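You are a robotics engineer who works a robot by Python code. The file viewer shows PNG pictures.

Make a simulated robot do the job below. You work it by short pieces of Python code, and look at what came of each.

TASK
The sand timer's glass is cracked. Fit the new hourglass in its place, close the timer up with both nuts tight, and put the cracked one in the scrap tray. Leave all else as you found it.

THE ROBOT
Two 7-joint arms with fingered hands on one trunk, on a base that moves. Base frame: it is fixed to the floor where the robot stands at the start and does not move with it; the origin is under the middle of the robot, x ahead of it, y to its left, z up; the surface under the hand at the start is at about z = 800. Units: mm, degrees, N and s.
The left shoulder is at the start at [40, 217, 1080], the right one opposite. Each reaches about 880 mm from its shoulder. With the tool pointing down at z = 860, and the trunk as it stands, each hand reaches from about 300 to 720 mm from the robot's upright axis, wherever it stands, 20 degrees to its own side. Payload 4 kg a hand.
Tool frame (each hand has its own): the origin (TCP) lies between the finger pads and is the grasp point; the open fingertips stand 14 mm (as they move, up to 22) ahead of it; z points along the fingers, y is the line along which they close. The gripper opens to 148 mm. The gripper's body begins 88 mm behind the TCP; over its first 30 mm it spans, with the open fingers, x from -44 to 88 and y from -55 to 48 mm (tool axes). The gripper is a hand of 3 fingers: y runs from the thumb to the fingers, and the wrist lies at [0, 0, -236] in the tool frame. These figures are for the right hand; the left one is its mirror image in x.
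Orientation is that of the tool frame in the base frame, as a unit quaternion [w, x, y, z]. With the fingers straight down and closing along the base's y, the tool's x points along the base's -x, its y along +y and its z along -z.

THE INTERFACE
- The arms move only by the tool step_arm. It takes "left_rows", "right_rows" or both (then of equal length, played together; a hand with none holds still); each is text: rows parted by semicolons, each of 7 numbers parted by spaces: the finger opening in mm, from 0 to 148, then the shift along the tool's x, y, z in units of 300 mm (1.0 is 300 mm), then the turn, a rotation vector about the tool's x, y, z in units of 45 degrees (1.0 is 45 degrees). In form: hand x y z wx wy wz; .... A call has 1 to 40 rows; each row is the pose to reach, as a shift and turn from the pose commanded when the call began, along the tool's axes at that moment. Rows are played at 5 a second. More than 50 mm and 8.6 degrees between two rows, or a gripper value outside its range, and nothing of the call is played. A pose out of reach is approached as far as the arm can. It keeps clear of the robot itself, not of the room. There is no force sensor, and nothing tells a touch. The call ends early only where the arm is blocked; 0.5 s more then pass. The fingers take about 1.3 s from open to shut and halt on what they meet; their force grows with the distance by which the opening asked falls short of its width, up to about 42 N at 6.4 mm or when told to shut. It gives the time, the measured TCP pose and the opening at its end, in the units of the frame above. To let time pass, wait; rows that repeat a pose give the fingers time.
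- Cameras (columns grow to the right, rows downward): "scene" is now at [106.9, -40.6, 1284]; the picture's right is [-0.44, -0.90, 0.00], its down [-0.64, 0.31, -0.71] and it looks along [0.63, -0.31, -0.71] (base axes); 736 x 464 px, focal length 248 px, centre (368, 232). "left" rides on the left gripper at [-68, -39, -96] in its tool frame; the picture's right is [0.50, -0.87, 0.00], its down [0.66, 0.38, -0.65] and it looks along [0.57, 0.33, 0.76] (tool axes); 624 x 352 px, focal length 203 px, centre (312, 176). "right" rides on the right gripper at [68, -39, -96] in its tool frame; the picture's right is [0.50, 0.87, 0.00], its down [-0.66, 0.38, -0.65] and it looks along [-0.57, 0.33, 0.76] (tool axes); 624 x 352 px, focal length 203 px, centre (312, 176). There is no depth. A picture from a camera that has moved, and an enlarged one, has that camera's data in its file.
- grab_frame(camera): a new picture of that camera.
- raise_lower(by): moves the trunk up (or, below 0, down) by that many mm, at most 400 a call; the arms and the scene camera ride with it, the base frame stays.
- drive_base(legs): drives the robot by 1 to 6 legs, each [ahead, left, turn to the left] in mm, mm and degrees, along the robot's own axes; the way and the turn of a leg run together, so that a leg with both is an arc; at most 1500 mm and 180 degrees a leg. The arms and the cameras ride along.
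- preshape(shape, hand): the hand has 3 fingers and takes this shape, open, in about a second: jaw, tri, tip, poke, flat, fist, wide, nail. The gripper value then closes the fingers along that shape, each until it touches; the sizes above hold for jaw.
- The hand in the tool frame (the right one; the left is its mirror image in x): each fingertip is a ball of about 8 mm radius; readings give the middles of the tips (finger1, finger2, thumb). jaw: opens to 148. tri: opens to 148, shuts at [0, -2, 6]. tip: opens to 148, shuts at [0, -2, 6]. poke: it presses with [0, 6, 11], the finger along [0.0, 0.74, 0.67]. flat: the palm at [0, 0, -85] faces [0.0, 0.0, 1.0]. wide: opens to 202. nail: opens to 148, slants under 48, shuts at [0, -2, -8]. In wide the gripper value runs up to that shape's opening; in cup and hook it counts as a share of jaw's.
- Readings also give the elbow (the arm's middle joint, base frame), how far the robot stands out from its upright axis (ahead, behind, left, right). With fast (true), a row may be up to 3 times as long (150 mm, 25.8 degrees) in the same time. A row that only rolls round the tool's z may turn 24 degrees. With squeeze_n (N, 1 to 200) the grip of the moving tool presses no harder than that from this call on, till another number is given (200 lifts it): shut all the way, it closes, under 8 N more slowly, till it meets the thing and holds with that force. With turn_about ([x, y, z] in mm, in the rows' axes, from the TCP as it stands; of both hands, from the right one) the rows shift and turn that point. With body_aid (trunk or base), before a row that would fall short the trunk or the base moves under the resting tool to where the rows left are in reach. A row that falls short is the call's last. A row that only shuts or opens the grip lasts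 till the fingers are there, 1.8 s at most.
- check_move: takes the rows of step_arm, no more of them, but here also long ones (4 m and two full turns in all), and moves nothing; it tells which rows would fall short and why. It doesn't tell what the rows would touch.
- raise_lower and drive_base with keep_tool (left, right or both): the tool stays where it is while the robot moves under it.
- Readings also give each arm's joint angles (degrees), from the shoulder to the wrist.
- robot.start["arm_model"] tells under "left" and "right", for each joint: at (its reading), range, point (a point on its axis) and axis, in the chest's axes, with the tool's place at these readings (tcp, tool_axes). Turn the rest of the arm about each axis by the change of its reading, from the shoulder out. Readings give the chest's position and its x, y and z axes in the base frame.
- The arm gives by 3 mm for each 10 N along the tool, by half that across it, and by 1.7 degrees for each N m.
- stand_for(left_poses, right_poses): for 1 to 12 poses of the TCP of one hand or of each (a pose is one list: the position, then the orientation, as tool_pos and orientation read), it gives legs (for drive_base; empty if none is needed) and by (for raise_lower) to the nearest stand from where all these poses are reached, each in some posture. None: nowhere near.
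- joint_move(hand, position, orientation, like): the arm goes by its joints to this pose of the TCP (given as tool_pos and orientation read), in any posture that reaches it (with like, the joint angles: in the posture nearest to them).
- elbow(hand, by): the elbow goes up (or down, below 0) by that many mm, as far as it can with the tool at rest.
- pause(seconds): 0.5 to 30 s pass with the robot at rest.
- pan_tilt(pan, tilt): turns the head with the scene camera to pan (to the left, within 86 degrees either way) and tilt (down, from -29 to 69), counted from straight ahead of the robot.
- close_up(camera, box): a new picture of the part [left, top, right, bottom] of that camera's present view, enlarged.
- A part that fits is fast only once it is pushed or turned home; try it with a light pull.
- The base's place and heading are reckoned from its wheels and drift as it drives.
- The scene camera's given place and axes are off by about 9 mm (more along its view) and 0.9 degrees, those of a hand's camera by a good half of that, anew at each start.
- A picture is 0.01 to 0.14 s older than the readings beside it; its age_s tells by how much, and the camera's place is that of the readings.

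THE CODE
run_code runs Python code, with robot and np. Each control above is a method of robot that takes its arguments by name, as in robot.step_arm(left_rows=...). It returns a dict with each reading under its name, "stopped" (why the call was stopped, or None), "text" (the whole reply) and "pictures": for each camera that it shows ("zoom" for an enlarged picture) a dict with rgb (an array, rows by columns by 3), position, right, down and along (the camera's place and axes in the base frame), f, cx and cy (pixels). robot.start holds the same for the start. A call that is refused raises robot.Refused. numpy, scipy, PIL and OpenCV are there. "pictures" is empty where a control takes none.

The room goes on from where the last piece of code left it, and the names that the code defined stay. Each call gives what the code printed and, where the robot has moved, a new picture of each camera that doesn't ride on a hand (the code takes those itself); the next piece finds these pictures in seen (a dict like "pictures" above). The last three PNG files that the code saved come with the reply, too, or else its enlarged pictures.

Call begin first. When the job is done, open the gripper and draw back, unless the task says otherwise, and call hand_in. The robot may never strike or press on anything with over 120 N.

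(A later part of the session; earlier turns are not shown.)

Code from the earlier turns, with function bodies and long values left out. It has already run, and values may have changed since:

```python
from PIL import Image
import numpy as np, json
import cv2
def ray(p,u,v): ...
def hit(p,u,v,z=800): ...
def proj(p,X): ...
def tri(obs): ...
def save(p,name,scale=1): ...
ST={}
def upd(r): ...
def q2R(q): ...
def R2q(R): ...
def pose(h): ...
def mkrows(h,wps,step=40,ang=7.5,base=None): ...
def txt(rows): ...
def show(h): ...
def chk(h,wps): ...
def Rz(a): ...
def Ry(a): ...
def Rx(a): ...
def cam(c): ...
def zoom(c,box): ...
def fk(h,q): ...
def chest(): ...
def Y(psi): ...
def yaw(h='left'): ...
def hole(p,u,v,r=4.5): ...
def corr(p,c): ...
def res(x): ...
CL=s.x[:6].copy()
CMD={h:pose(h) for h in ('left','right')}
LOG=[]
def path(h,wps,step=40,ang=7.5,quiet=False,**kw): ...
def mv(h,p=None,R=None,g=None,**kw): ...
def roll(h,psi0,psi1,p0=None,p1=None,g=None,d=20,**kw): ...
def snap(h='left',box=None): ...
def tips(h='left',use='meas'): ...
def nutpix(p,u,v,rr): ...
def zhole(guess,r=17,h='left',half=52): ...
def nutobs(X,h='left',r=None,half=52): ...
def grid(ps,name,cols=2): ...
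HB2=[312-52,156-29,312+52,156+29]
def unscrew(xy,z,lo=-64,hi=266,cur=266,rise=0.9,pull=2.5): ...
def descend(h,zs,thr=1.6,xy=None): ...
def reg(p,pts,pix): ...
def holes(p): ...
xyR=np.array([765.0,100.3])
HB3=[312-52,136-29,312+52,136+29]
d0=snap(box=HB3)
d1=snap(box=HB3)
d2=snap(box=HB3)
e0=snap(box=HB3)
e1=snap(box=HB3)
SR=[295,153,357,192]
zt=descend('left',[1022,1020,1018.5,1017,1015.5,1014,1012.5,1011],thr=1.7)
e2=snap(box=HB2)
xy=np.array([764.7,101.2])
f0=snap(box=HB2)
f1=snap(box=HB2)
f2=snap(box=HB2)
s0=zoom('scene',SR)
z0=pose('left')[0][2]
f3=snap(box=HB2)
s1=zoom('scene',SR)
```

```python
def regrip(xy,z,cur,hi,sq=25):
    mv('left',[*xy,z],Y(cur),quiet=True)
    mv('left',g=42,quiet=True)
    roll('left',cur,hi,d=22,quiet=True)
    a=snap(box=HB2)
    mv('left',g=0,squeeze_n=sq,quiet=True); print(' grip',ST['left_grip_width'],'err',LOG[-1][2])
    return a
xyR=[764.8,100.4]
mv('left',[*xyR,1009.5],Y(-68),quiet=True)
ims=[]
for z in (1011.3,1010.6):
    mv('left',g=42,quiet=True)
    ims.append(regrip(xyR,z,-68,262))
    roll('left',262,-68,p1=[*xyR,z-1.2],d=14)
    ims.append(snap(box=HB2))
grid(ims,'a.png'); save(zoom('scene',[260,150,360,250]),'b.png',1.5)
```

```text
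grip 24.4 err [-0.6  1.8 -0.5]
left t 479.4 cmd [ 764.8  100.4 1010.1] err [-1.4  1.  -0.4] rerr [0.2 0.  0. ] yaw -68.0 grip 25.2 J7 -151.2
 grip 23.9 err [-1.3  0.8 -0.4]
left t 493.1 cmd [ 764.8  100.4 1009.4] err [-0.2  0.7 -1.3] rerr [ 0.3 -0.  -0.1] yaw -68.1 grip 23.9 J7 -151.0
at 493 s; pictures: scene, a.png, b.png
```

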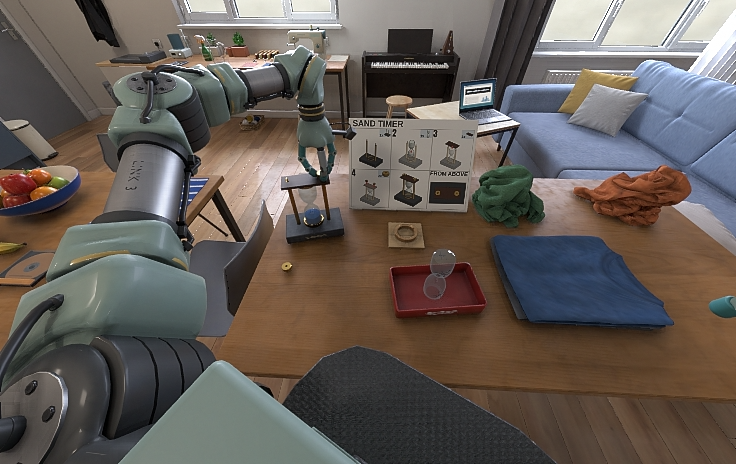

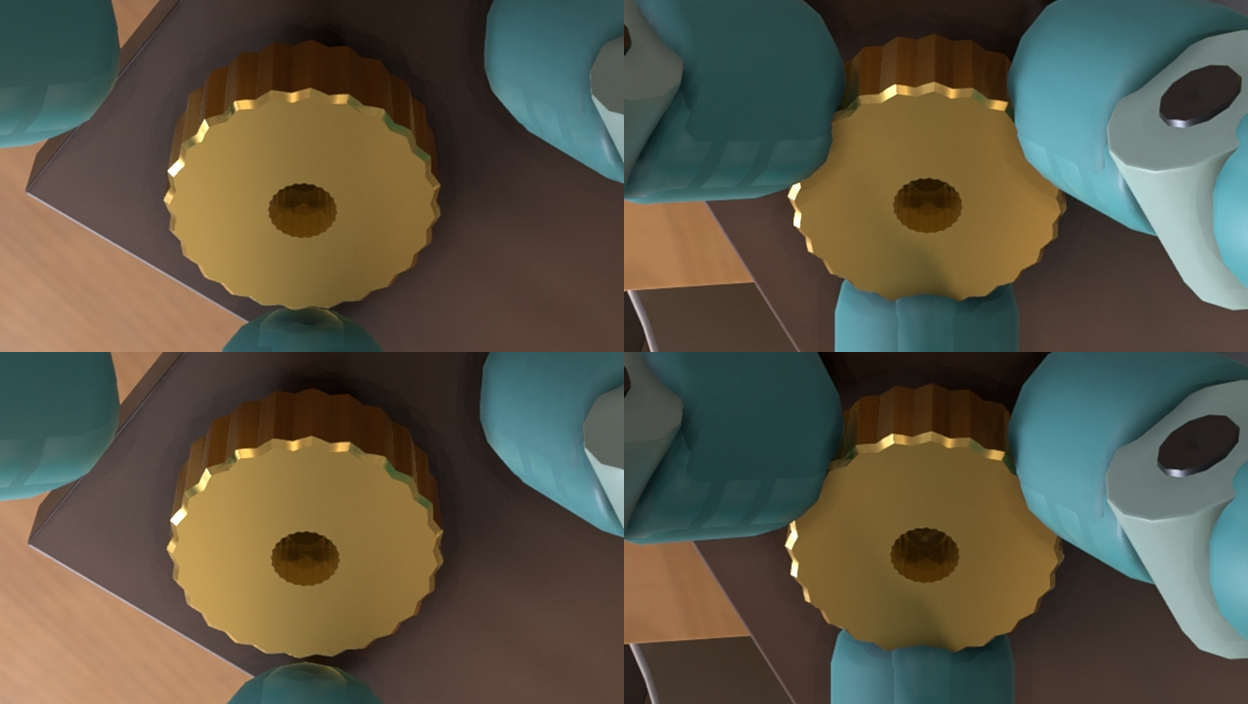

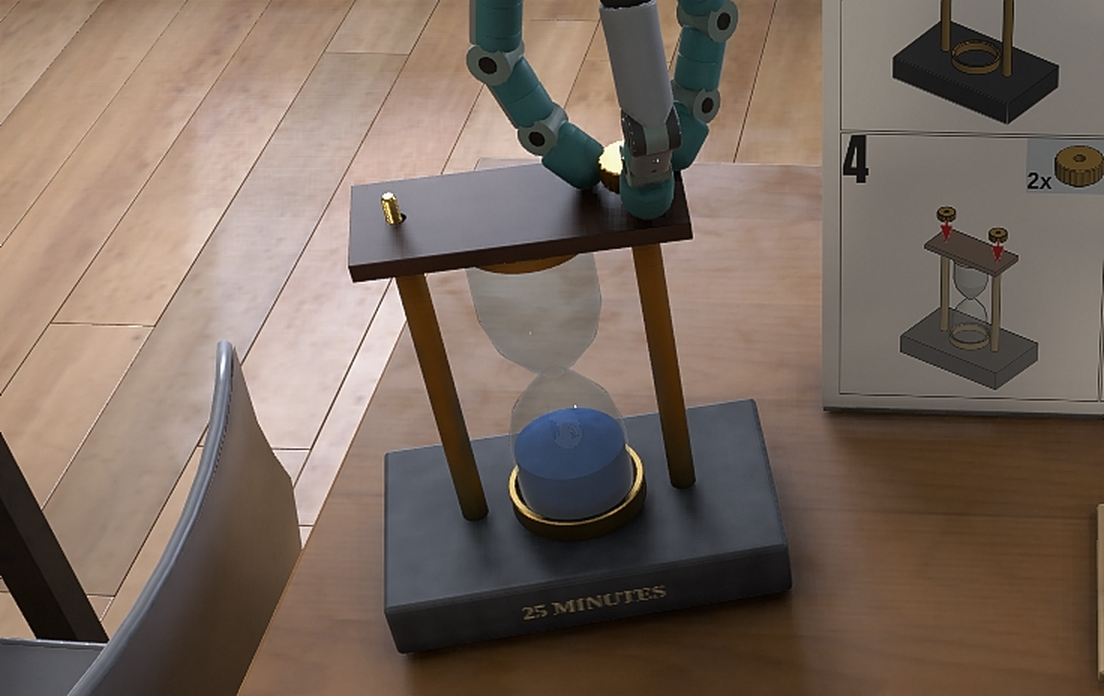

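```python
mv('left',g=50,quiet=True); upd(robot.pause(seconds=0.5))
mv('left',[*xyR,1050],Y(-68),step=10,quiet=True)
roll('left',-68,110,d=20,quiet=True)
roll('left',110,200,p1=[590,200,1045],d=8)
mv('left',[591,199,850],Y(200),step=30,quiet=True)
mv('left',[591,199,828],Y(200),step=10)
p,uv,g=nutobs([592,199,813]); X1=hit(corr(p,CL),*uv,812.8); print(g,X1,p['tp'])
im=p['rgb'].copy(); cv2.circle(im,(int(uv[0]),int(uv[1])),3,(255,0,0),-1)
grid([im,snap()],'a.png')
```

```text
left t 502.1 cmd [ 590.  200. 1045.] err [-0.9  0.9  0. ] rerr [-0.1 -0.2 -0.3] yaw -160.3 grip 49.6 J7 119.3
left t 505.0 cmd [591. 199. 828.] err [ 0.2  0.4 -0.8] rerr [ 0.  -0.2 -0.3] yaw -160.3 grip 49.6 J7 145.2
[309.6 149.7] [592.8 198.4 812.8] [591.2 199.4 827.2]
at 505 s; pictures: scene, a.png
```

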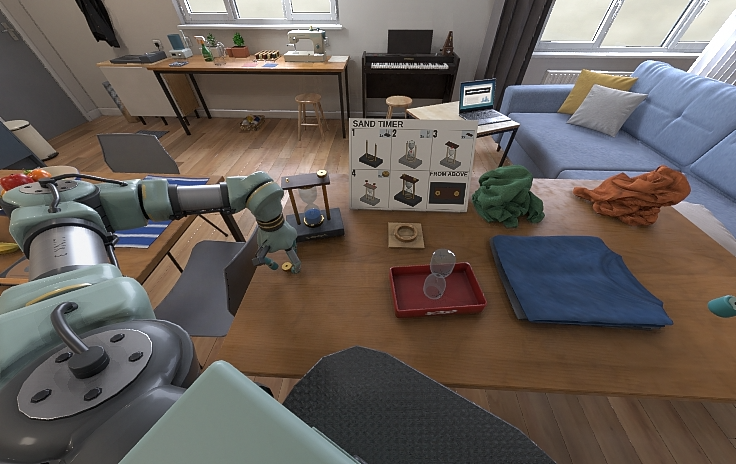

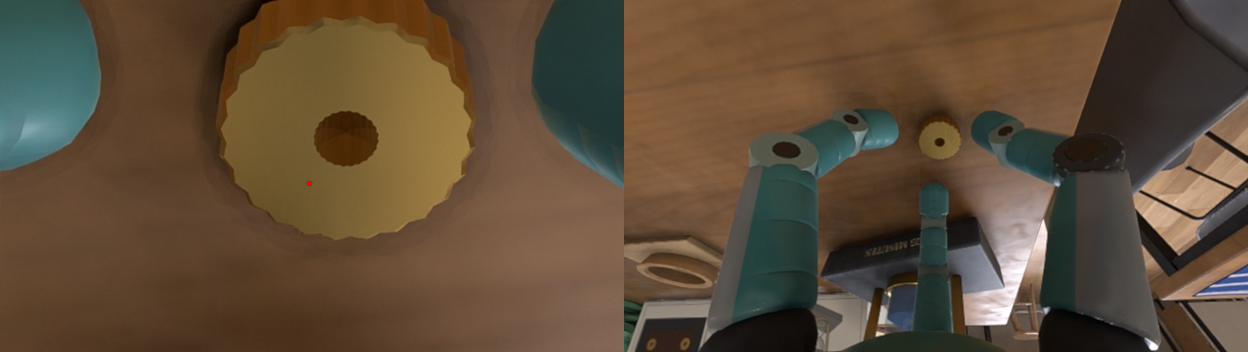

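```python
X1=hit(corr(p,CL),346,139,812.8); print(X1)
xy=X1[:2]+np.array([0.4,-0.4])
mv('left',[*xy,822],Y(200),g=44,step=5)
mv('left',[*xy,815.7],Y(200),step=3)
c0=snap(box=HB2)
mv('left',g=0,squeeze_n=7); upd(robot.pause(seconds=1.0)); 
c1=snap(box=HB2)
mv('left',g=0,squeeze_n=20); print(ST['left_fingertips'])
mv('left',[*xy,840],Y(200),step=6); print(ST['left_fingertips'])
c3=snap(box=HB2)
grid([c0,c1,c3],'a.png')
if 21<ST['left_grip_width']<26:
    mv('left',[*xy,1050],Y(200),step=30,quiet=True)
    xyL=np.array([744.0,194.6])
    roll('left',200,172,p1=[*xyL,1050],d=4)
    mv('left',[*xyL,1036],Y(172),step=5)
    roll('left',172,86,d=15); d0=snap(box=HB3)
    roll('left',86,176,d=15); d1=snap(box=HB3)
    roll('left',176,266,d=15); d2=snap(box=HB3)
    SL=[260,155,322,194]
    grid([d0,d1,d2],'b.png'); save(zoom('scene',SL),'c.png',1.3)
```

```text
[587.8 203.3 812.8]
left t 506.0 cmd [588.2 202.9 822. ] err [-0.9  0.6  0. ] rerr [ 0.  -0.2 -0.3] yaw -160.3 grip 41.9 J7 145.7
left t 506.9 cmd [588.2 202.9 815.7] err [-0.2  1.4  1.9] rerr [ 0.  -0.2 -0.3] yaw -160.3 grip 43.5 J7 146.2
left t 508.7 cmd [588.2 202.9 815.7] err [-0.9  0.6  0. ] rerr [ 0.  -0.2 -0.3] yaw -160.3 grip 22.7 J7 146.2
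left t 510.2 cmd [588.2 202.9 815.7] err [-0.8  0.6 -0.2] rerr [ 0.  -0.2 -0.3] yaw -160.3 grip 22.2 J7 146.2
[[-17.3, 8.4, 5.3], [16.1, 10.1, 5.1], [1.1, -16.4, 5.0]]
left t 511.6 cmd [588.2 202.9 840. ] err [ 0.3 -0.2 -0.1] rerr [ 0.  -0.2 -0.3] yaw -160.3 grip 22.2 J7 144.1
[[-17.3, 8.4, 5.3], [16.1, 10.1, 5.1], [1.1, -16.4, 5.0]]
left t 516.1 cmd [ 744.   194.6 1050. ] err [ 1.  -1.   1.1] rerr [-0.1 -0.1 -0.1] yaw 171.9 grip 22.1 J7 68.5
left t 517.0 cmd [ 744.   194.6 1036. ] err [0.4 0.6 0.2] rerr [-0.1 -0.1 -0.1] yaw 171.9 grip 22.1 J7 70.5
left t 518.7 cmd [ 744.   194.6 1036. ] err [ 0.8  0.3 -0.2] rerr [-0.  -0.2 -0.3] yaw 85.7 grip 22.0 J7 -10.7
left t 520.5 cmd [ 744.   194.6 1036. ] err [ 0.2 -0.6  0.5] rerr [ 0.1  0.1 -0.1] yaw 175.9 grip 22.1 J7 74.2
left t 522.1 cmd [ 744.   194.6 1036. ] err [ 0.  -0.3 -1.3] rerr [-0.1  0.1 -0.3] yaw -94.3 grip 22.1 J7 156.6
at 522 s; pictures: scene, a.png, b.png, c.png
```

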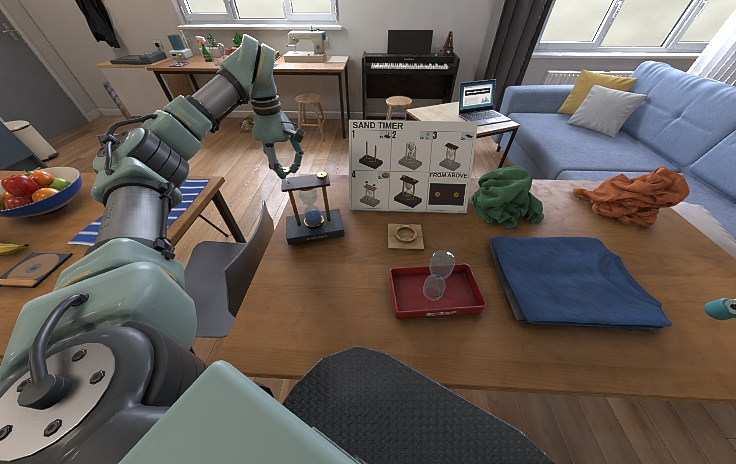

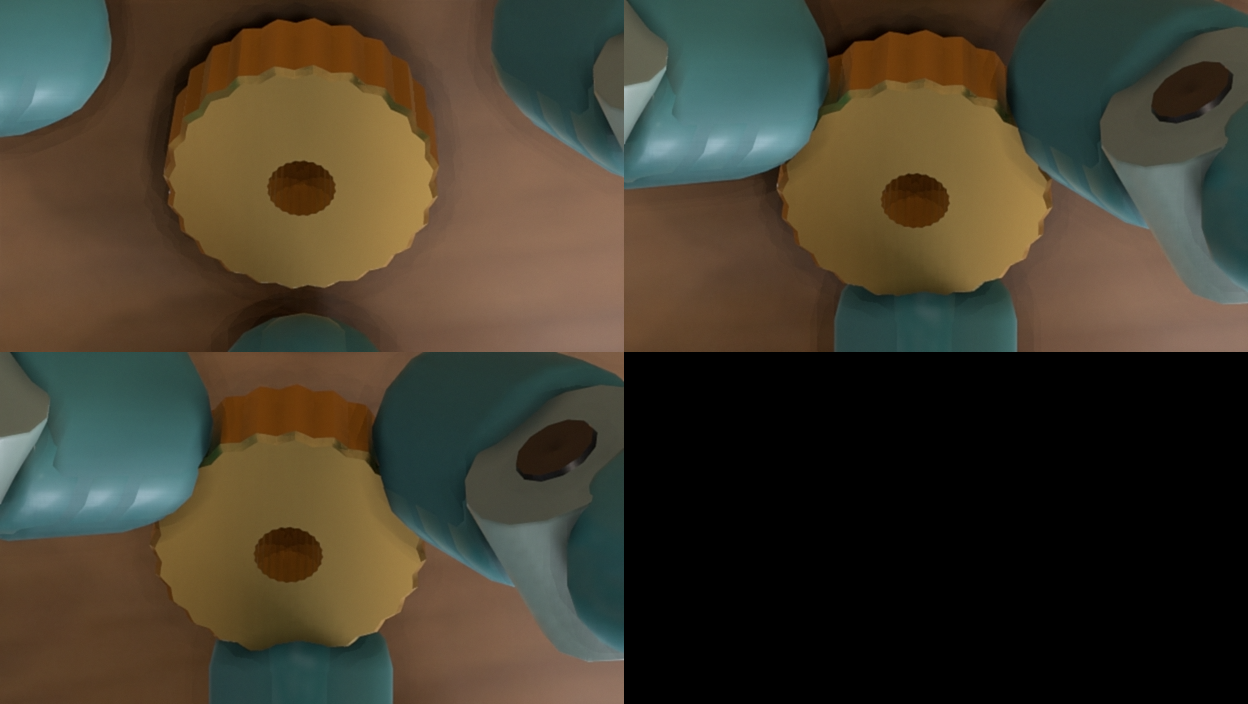

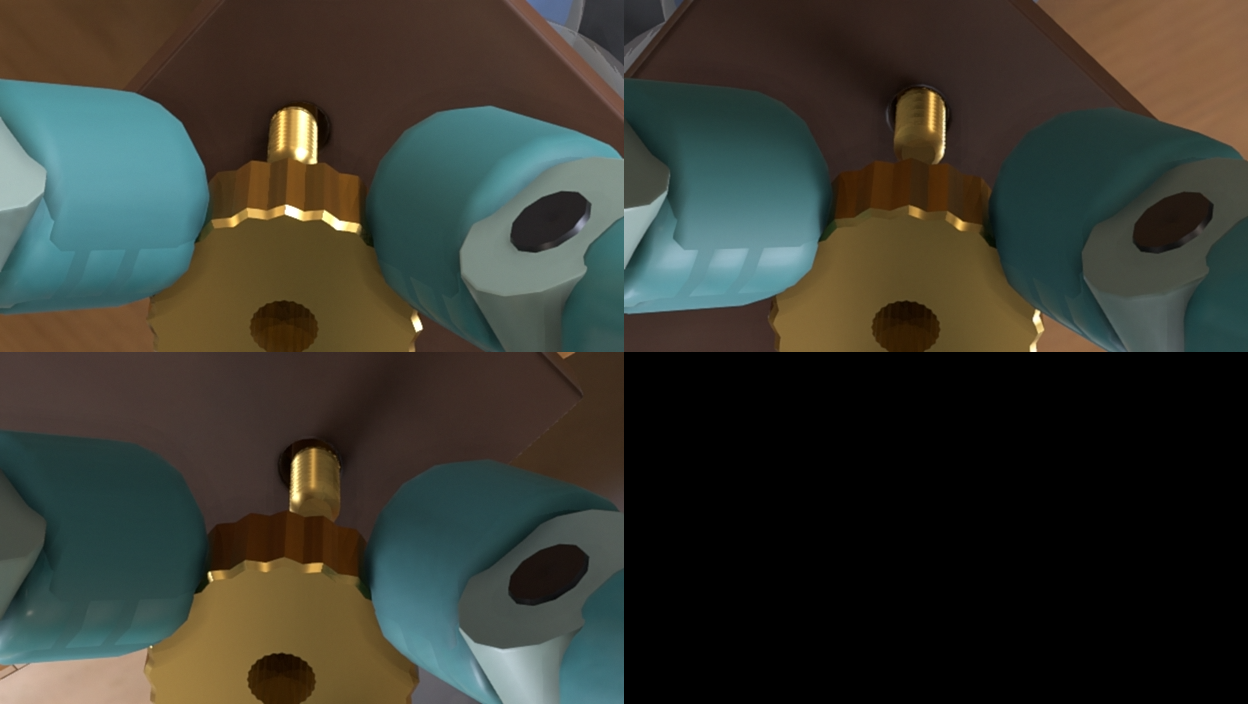

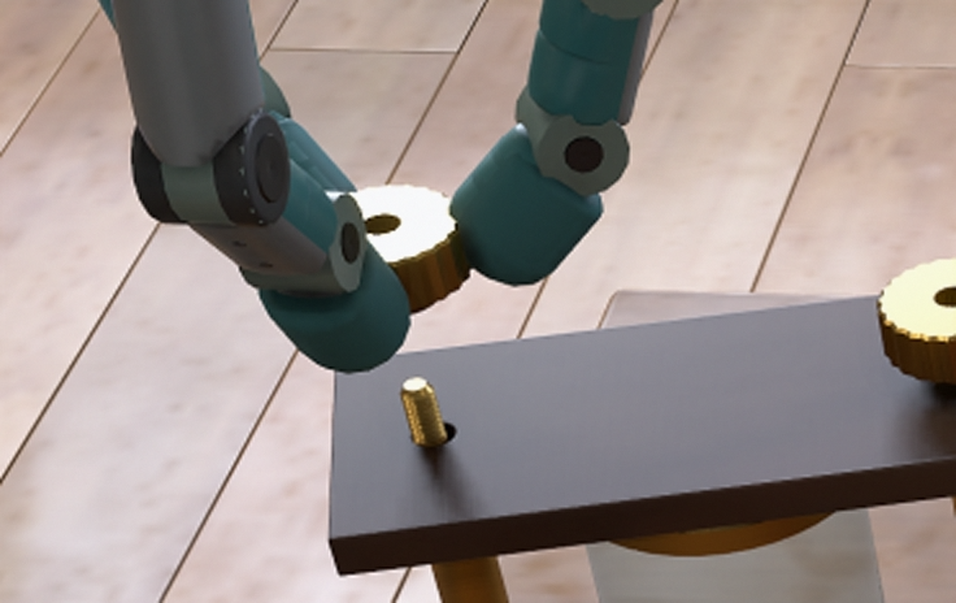

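```python
xy=np.array([740.8,194.8])
mv('left',[*xy,1036],Y(266))
e0=snap(box=HB3)
mv('left',[*xy,1026],Y(266),step=3)
e1=snap(box=HB3); s0=zoom('scene',SL)
grid([e0,e1],'a.png'); save(s0,'b.png',1.3)
```

```text
left t 522.9 cmd [ 740.8  194.8 1036. ] err [-0.3 -0.2 -0.3] rerr [ 0.   0.  -0.5] yaw -94.5 grip 22.1 J7 156.8
left t 524.4 cmd [ 740.8  194.8 1026. ] err [-0.7  0.1 -1.5] rerr [-0.1 -0.2 -0.1] yaw -94.1 grip 22.1 J7 158.9
at 524 s; pictures: scene, a.png, b.png
```

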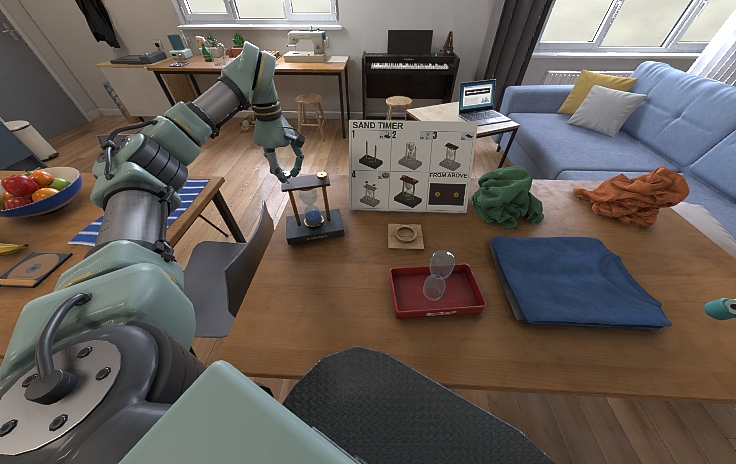

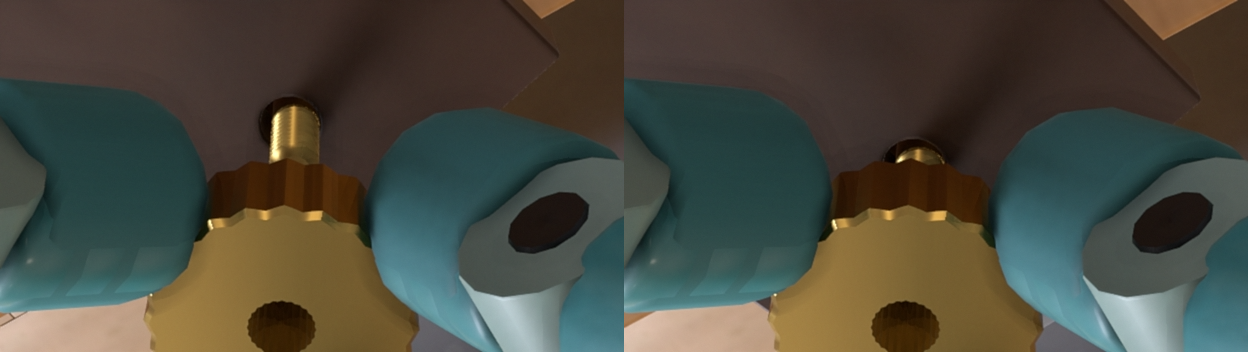

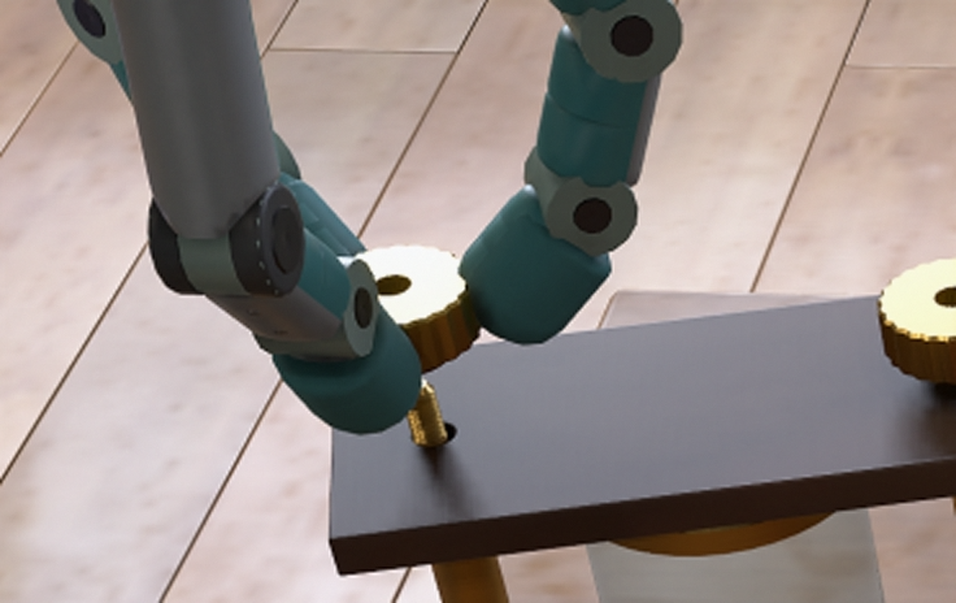

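```python
xy=np.array([740.7,195.1])
zt=descend('left',[1023,1021,1019,1017.5,1016,1014.5,1013,1011.5],thr=2.0,xy=xy); print(zt)
e2=snap(box=HB2); s1=zoom('scene',SL)
save(e2,'a.png'); save(s1,'b.png',1.3)
```

```text
z 1023 meas 1023.1 err [0.1 0.7 0.1] grip 22.0
  z 1021 meas 1020.9 err [ 0.6 -0.7 -0.1] grip 22.0
  z 1019 meas 1018.5 err [ 0.2  0.5 -0.5] grip 22.0
  z 1017.5 meas 1017.3 err [-1.1  0.9 -0.2] grip 22.0
  z 1016 meas 1015.6 err [-0.4 -0.4 -0.4] grip 22.1
  z 1014.5 meas 1013.0 err [ 0.9  0.9 -1.5] grip 22.0
  z 1013 meas 1013.1 err [-0.6 -0.4  0.1] grip 22.0
  z 1011.5 meas 1012.8 err [-0.8  0.3  1.3] grip 22.0
None
at 529 s; pictures: scene, a.png, b.png
```

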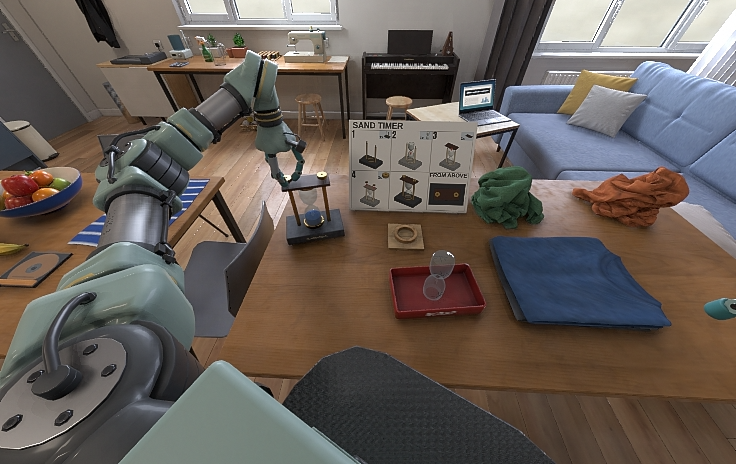

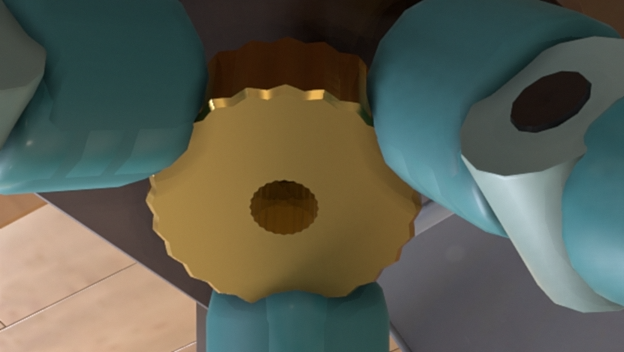

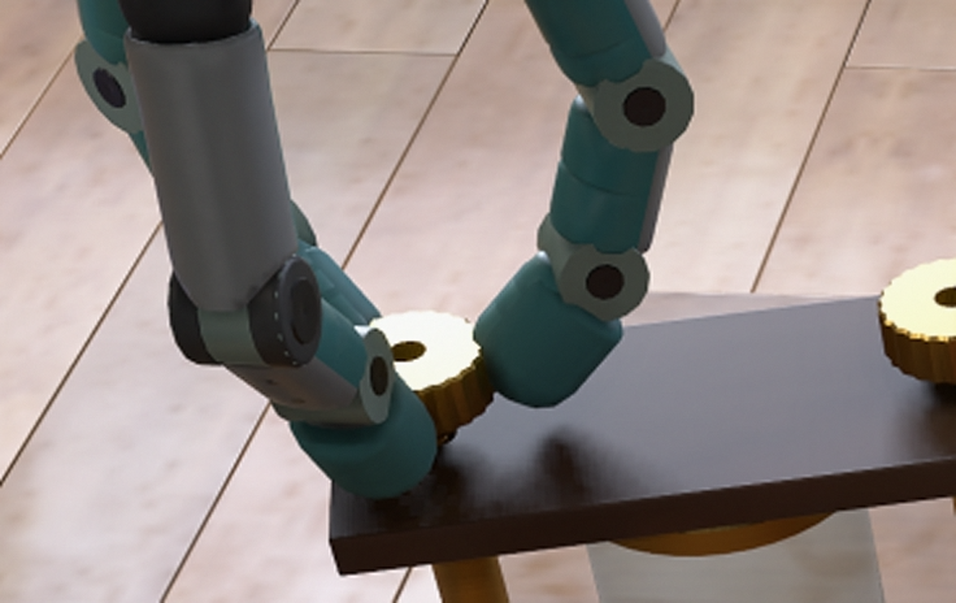

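```python
cL=np.array([742.8,194.7,0]); off=np.array([1.6,-0.4,0])
mv('left',[741.2,195.1,1010],Y(266))
wps=[]
for i in range(1,41):
    ps=266-8.25*i
    wps.append((cL-Rz(ps-266).apply(off)*(1-0.5*i/40)+[0,0,1010-0.9*i/40],Y(ps),None))
path('left',wps,ang=8.5)
f2=snap(box=HB2); z0=pose('left')[0][2]; s0=zoom('scene',SL)
pc=CMD['left'][0].copy()
mv('left',pc+[0,0,4.2],Y(-64),step=2); print('rose',pose('left')[0][2]-z0)
f3=snap(box=HB2); s1=zoom('scene',SL)
mv('left',pc+[0,0,0.7],Y(-64),quiet=True)
grid([f2,f3],'a.png'); grid([s0,s1],'b.png')
```

```text
left t 529.2 cmd [ 741.2  195.1 1010. ] err [-1.3  0.3  2.6] rerr [-0.2 -0.2 -0.1] yaw -94.1 grip 22.1 J7 160.5
left t 537.6 cmd [ 742.   194.5 1009.1] err [-1.6 -1.6  1. ] rerr [ 0.1  0.2 -0.3] yaw -64.3 grip 22.7 J7 -153.3
left t 538.5 cmd [ 742.   194.5 1013.3] err [-1.9 -1.7 -2.2] rerr [ 0.2  0.4 -0.4] yaw -64.4 grip 22.7 J7 -153.7
rose 1.0
at 539 s; pictures: scene, a.png, b.png
```

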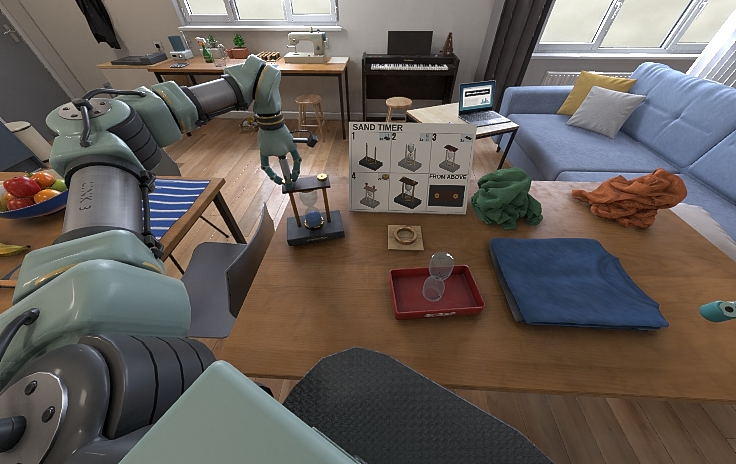

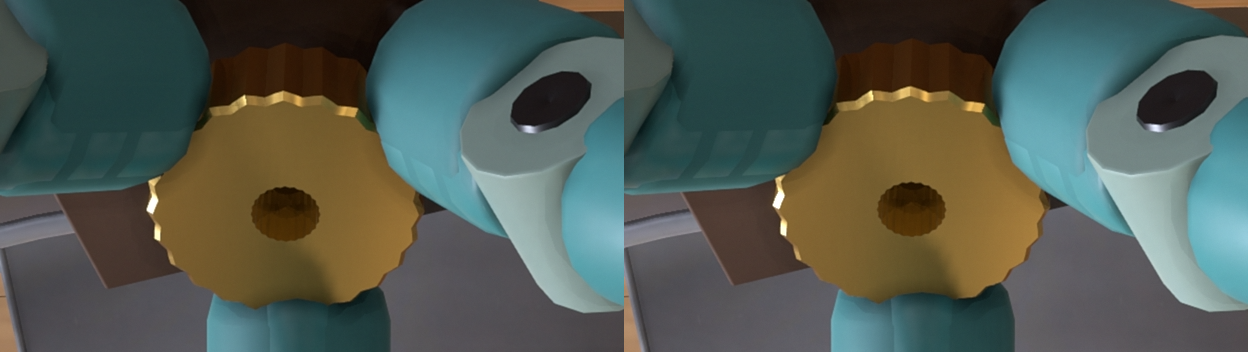

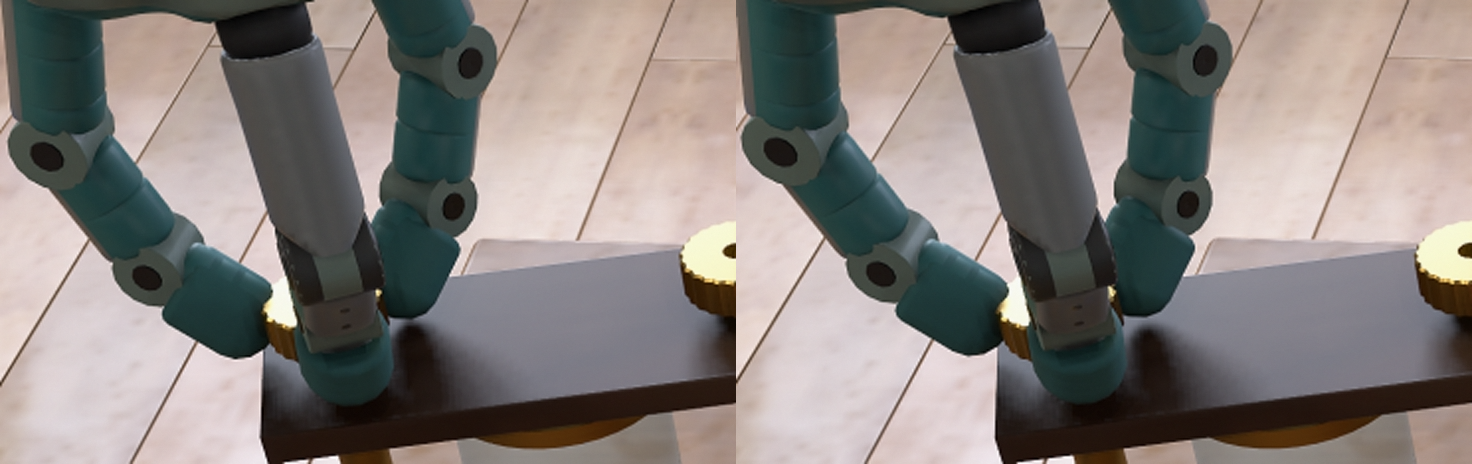

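```python
xyL=[743.0,194.5]
ims=[]
for z in (1011.3,1010.6):
    mv('left',g=42,quiet=True)
    ims.append(regrip(xyL,z,-64,266))
    roll('left',266,-64,p1=[*xyL,z-1.2],d=14)
    ims.append(snap(box=HB2))
grid(ims,'a.png'); ZB=zoom('scene',[260,150,360,250]); save(ZB,'b.png',1.5)
```

```text
grip 20.3 err [-0.4 -0.5 -1.7]
left t 551.5 cmd [ 743.   194.5 1010.1] err [-0.1 -0.3 -0.8] rerr [ 0.   0.  -0.3] yaw -64.3 grip 19.8 J7 -153.5
 grip 24.1 err [-0.7  0.5 -0.7]
left t 564.2 cmd [ 743.   194.5 1009.4] err [-1.5  1.3 -1.2] rerr [-0.   0.2 -0.1] yaw -64.1 grip 24.0 J7 -153.5
at 564 s; pictures: scene, a.png, b.png
```

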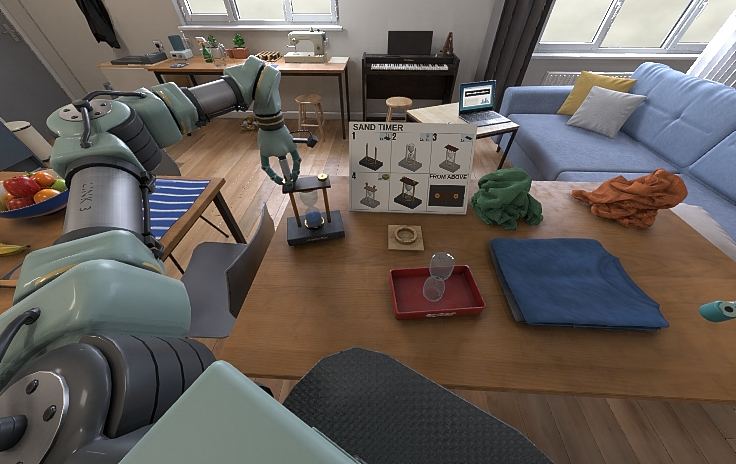

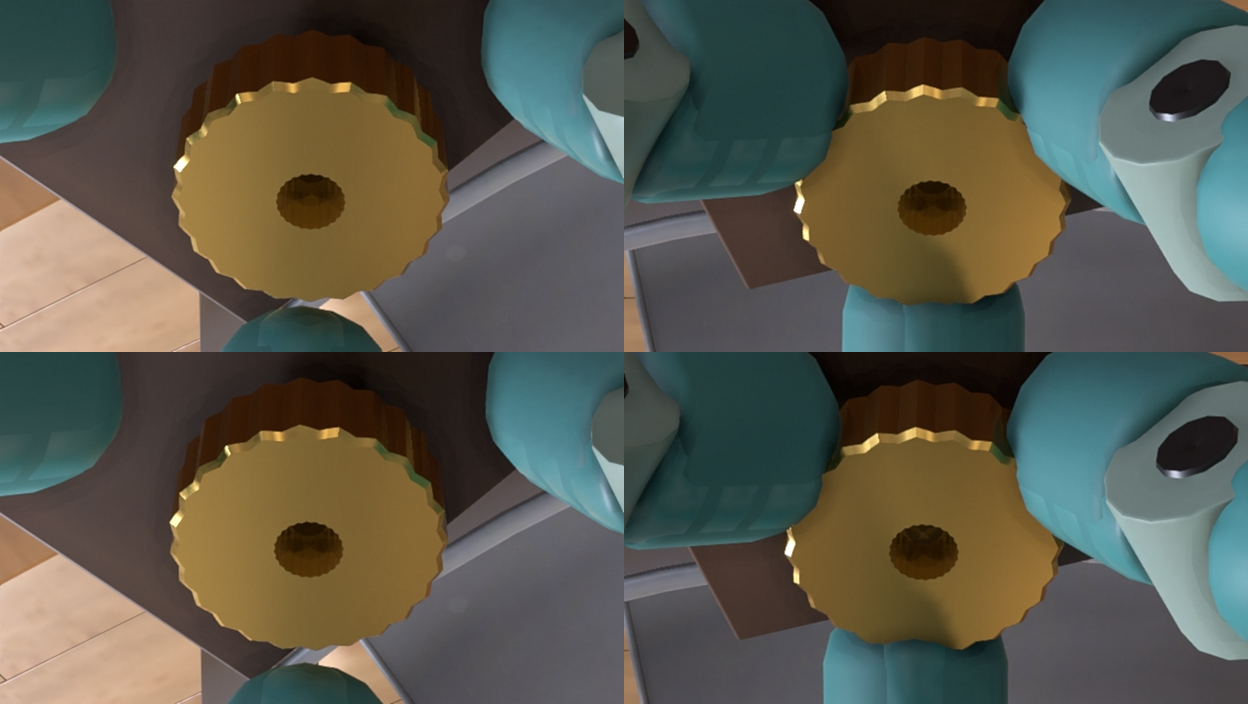

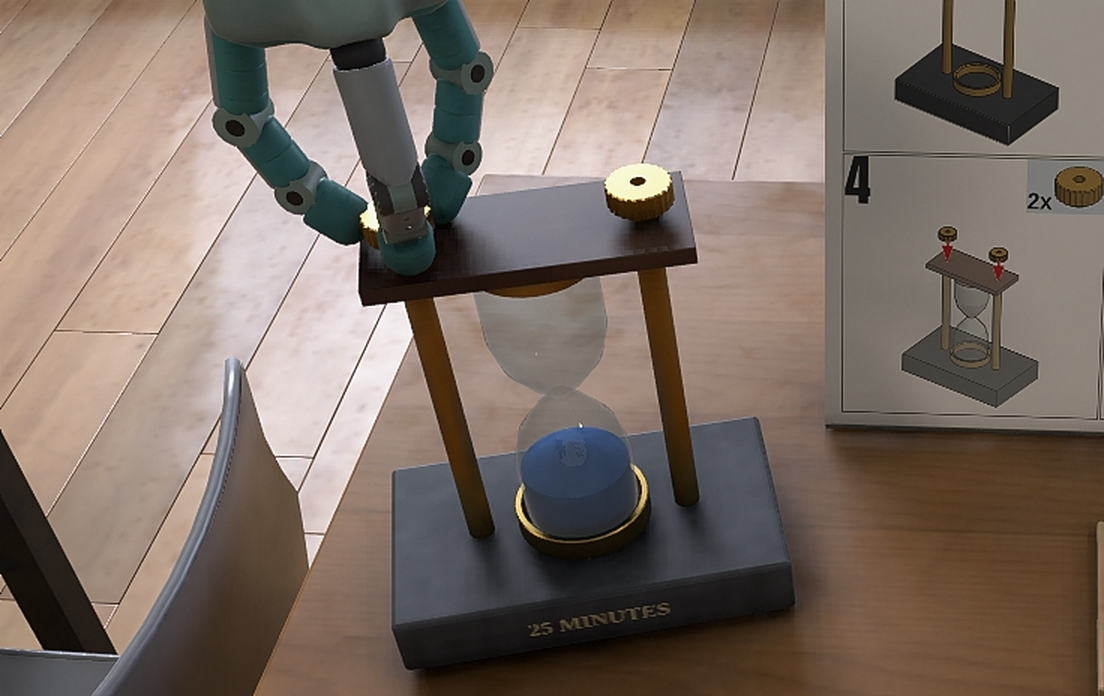

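```python
def gray(p): return cv2.GaussianBlur(cv2.cvtColor(p['rgb'],cv2.COLOR_RGB2GRAY).astype(np.float32),(0,0),1.0)
BX=[260,150,360,250]
TP=[(263,425),(526,385),(556,280)]
G0=gray(ZB); TM=[G0[v-22:v+22,u-22:u+22] for u,v in TP]
def basepos():
    p=zoom('scene',BX); g=gray(p); out=[]
    for (u,v),t in zip(TP,TM):
        y0=max(v-52,0);x0=u-52; w=g[y0:min(v+52,464),x0:u+52]
        r=cv2.matchTemplate(w,t,cv2.TM_CCOEFF_NORMED); _,m,_,(x,y)=cv2.minMaxLoc(r)
        dx=dy=0
        if 0<x<r.shape[1]-1: dx=0.5*(r[y,x-1]-r[y,x+1])/(r[y,x-1]-2*r[y,x]+r[y,x+1])
        if 0<y<r.shape[0]-1: dy=0.5*(r[y-1,x]-r[y+1,x])/(r[y-1,x]-2*r[y,x]+r[y+1,x])
        out.append((x0+x+dx+22-u,y0+y+dy+22-v))
    out=np.array(out); return (out[:2]-out[2]).ravel(),p
print(basepos()[0])
def stepturn(xy,z,hi,lo,dz=0.9,stepd=22.5,thr=2.0):
    b0,_=basepos(); ps=hi; strips=[]; n=int(round((hi-lo)/stepd))
    def strip(lbl):
        im=snap(box=HB2)['rgb'][20:250,190:420].copy(); cv2.putText(im,lbl,(4,222),0,0.6,(255,255,255),2); strips.append(im)
    strip('%.0f'%ps)
    for i in range(1,n+1):
        p2=hi-stepd*i
        roll('left',ps,p2,p1=[*xy,z-dz*(hi-p2)/330],d=7.6,quiet=True); ps=p2
        b,_=basepos(); strip('%.0f'%ps)
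        print('%.1f'%ps,'base',b-b0,'err',LOG[-1][2],'rz %.1f'%LOG[-1][3][2],'grip',ST['left_grip_width'])
        if np.abs(b-b0).max()>thr: print('base moved'); break
    return ps,strips
mv('left',g=42,quiet=True)
regrip(xyL,1009.8,-64,266)
ps,strips=stepturn(xyL,1009.5,266,-49)
grid(strips,'a.png',cols=5)
```

```text
[ 0. -0.  0. -0.]
 grip 23.8 err [-2.1 -0.2 -0.8]
243.5 base [ 0.2  0.1 -0.1 -0.3] err [-1.9 -0.1 -0.3] rz -0.1 grip 23.6
221.0 base [-0.1  0.1 -0.2 -0.2] err [ 0.   0.  -0.9] rz -0.3 grip 23.6
198.5 base [-0.1  0.3 -0.2 -0.1] err [ 0.4  0.3 -0.9] rz -0.1 grip 23.6
176.0 base [ 0.   0.1 -0.1 -0.2] err [ 0.3  1.  -1.7] rz -0.2 grip 23.6
153.5 base [ 0.1  0.  -0.2 -0.3] err [ 0.6  1.  -1.6] rz -0.3 grip 23.5
131.0 base [-0.1 -0.  -0.  -0.1] err [ 0.8  0.8 -1.6] rz -0.0 grip 23.6
108.5 base [-0.2 -0.2 -0.2 -0.1] err [ 0.5 -0.1  0.1] rz -0.1 grip 23.6
86.0 base [-0.2  0.3 -0.2  0. ] err [ 0.6 -0.4  0.1] rz -0.1 grip 23.6
63.5 base [-0.1  0.6 -0.1  0.2] err [ 0.  -1.8 -0.6] rz -0.2 grip 23.6
41.0 base [-0.4  0.5 -0.3  0. ] err [-0.3 -2.1 -0.8] rz -0.4 grip 23.6
18.5 base [-0.2  0.6 -0.3  0. ] err [-0.2 -0.1 -0.4] rz -0.2 grip 23.6
-4.0 base [-0.2  0.2 -0.2  0. ] err [-0.4 -0.2 -0.3] rz -0.0 grip 23.6
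-26.5 base [-0.1  0.2 -0.3 -0.2] err [-1.5 -1.5 -0.3] rz 0.0 grip 23.6
-49.0 base [-0.1  0.  -0.2 -0.2] err [-1.6 -1.2 -0.2] rz 0.1 grip 23.6
at 587 s; pictures: scene, a.png
```

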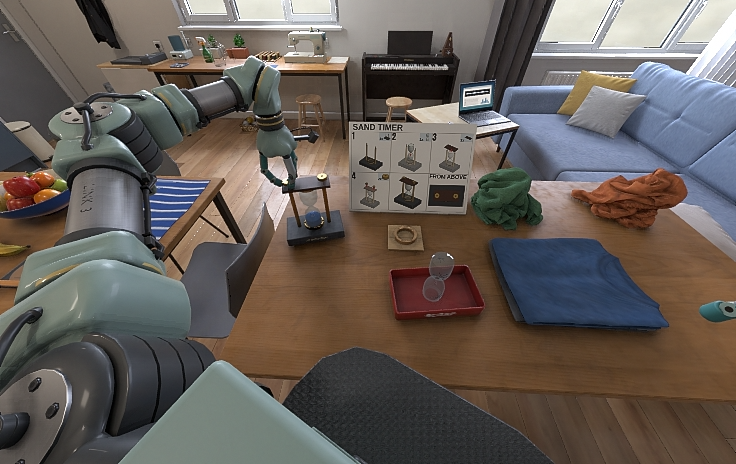

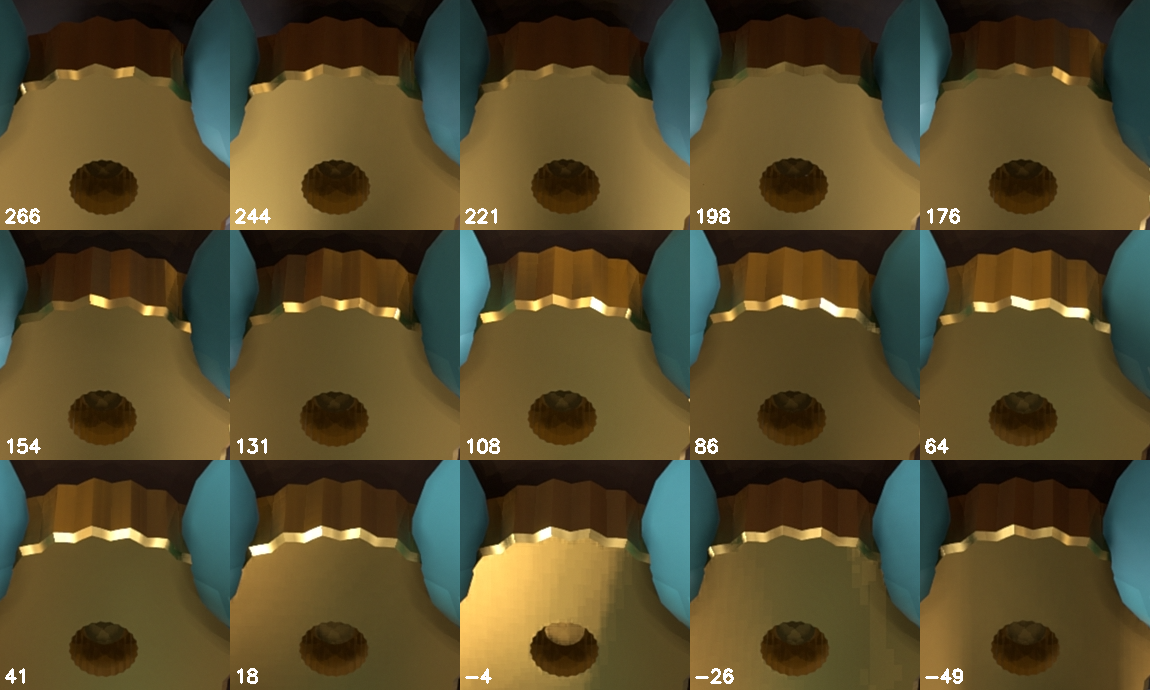

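```python
mv('left',g=42,quiet=True)
regrip(xyL,1009.5,-49,266)
ps,strips=stepturn(xyL,1009.3,266,-49,dz=0.5)
grid(strips,'a.png',cols=5); save(zoom('scene',BX),'b.png',1.5)
```

```text
grip 23.4 err [-0.5  2.  -0.8]
243.5 base [-0.1  0.1 -0.2 -0.1] err [-0.3  1.9 -0.7] rz -0.2 grip 23.3
221.0 base [ 0.1 -0.2 -0.  -0.2] err [-1.9  0.3 -1. ] rz -0.0 grip 23.7
198.5 base [-0.1  0.   0.1 -0. ] err [-1.7  0.5 -1.1] rz -0.1 grip 23.7
176.0 base [-0.2  0.1  0.1  0. ] err [-0.3  0.9 -0.7] rz 0.1 grip 23.7
153.5 base [-0.2  0.1 -0.  -0.1] err [ 0.2  0.5 -0.7] rz -0.2 grip 23.7
131.0 base [-0.7  0.2 -0.1  0.2] err [ 0.4  0.9 -1.5] rz -0.3 grip 23.7
108.5 base [-0.8  0.6 -0.2  0.2] err [ 0.5  0.6 -1.5] rz -0.1 grip 23.0
86.0 base [-0.8  0.5 -0.2  0.2] err [ 0.   0.  -0.4] rz -0.3 grip 23.1
63.5 base [-0.8  0.6 -0.3  0.2] err [-0.3 -0.5 -0.4] rz 0.0 grip 23.1
41.0 base [-0.3  0.9 -0.1  0.3] err [-0.9 -1.1 -0.9] rz 0.2 grip 23.1
18.5 base [-0.3  0.3 -0.3  0. ] err [-1.3 -0.3 -1.4] rz 0.5 grip 23.1
-4.0 base [ -1.9   4.2  -6.2 -11. ] err [ 2.4 -2.4  0.2] rz -0.5 grip 16.4
base moved
at 609 s; pictures: scene, a.png, b.png
```

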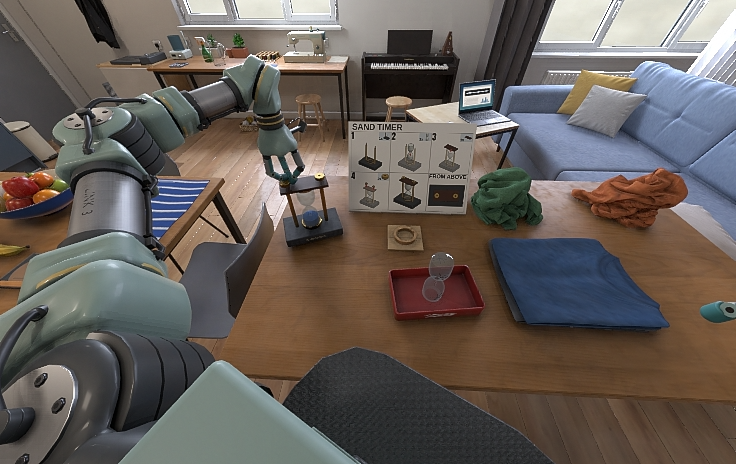

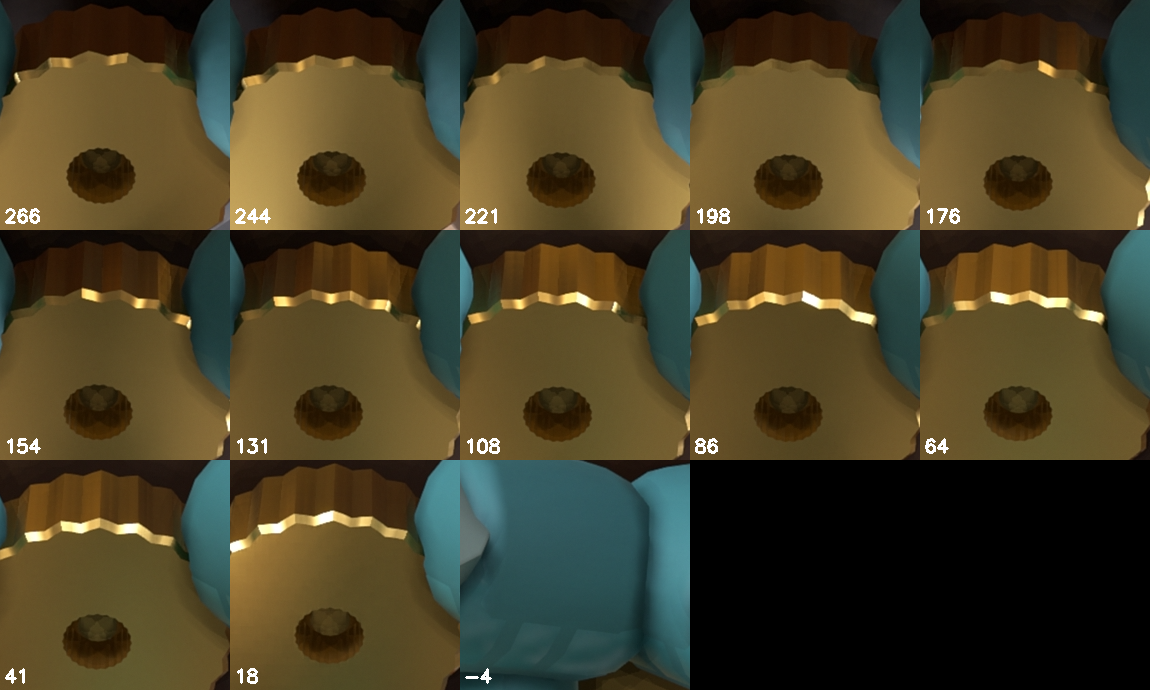

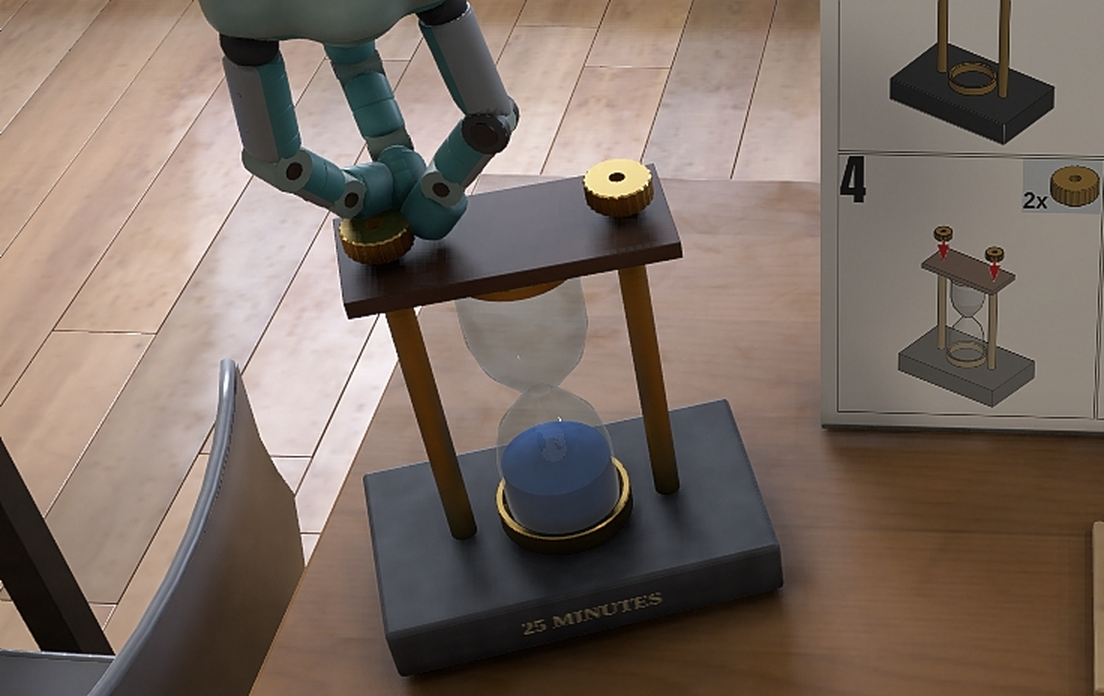

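```python
print(ST['left_fingertips'])
mv('left',[*xyL,1030],Y(-4),step=5)
mv('left',[*xyL,1045],Y(-4),g=70,step=8)
mv('left',[750,150,1060],Y(12),g=90)
V=[snap()]
roll('left',12,102,d=15); V.append(snap())
roll('left',102,192,d=15); V.append(snap())
grid([np.array(Image.fromarray(v['rgb'][0:260,180:460]).resize((840,780),Image.LANCZOS)) for v in V],'a.png',cols=3)
save(zoom('scene',BX),'b.png',1.5)
```

```text
[[-7.2, -4.7, -2.1], [-8.0, 6.9, -5.7], [0.1, -11.0, 2.8]]
left t 610.3 cmd [ 743.   194.5 1030. ] err [-1.5 -0.2  0.2] rerr [-0.  -0.2 -0.2] yaw -4.2 grip 0.1 J7 -96.9
left t 611.3 cmd [ 743.   194.5 1045. ] err [-0.8  0.2 -0.7] rerr [-0.  -0.2 -0.2] yaw -4.2 grip 69.3 J7 -98.3
left t 612.4 cmd [ 750.  150. 1060.] err [-1.8 -1.  -1.2] rerr [ 0.1  0.1 -0.1] yaw 11.9 grip 89.0 J7 -80.6
left t 614.2 cmd [ 750.  150. 1060.] err [-1.9 -1.3  0. ] rerr [-0.2  0.1  0. ] yaw 102.0 grip 89.0 J7 5.5
left t 616.0 cmd [ 750.  150. 1060.] err [-1.3  0.7 -0.9] rerr [-0.  -0.  -0.1] yaw -168.1 grip 89.0 J7 92.5
at 616 s; pictures: scene, b.png
```

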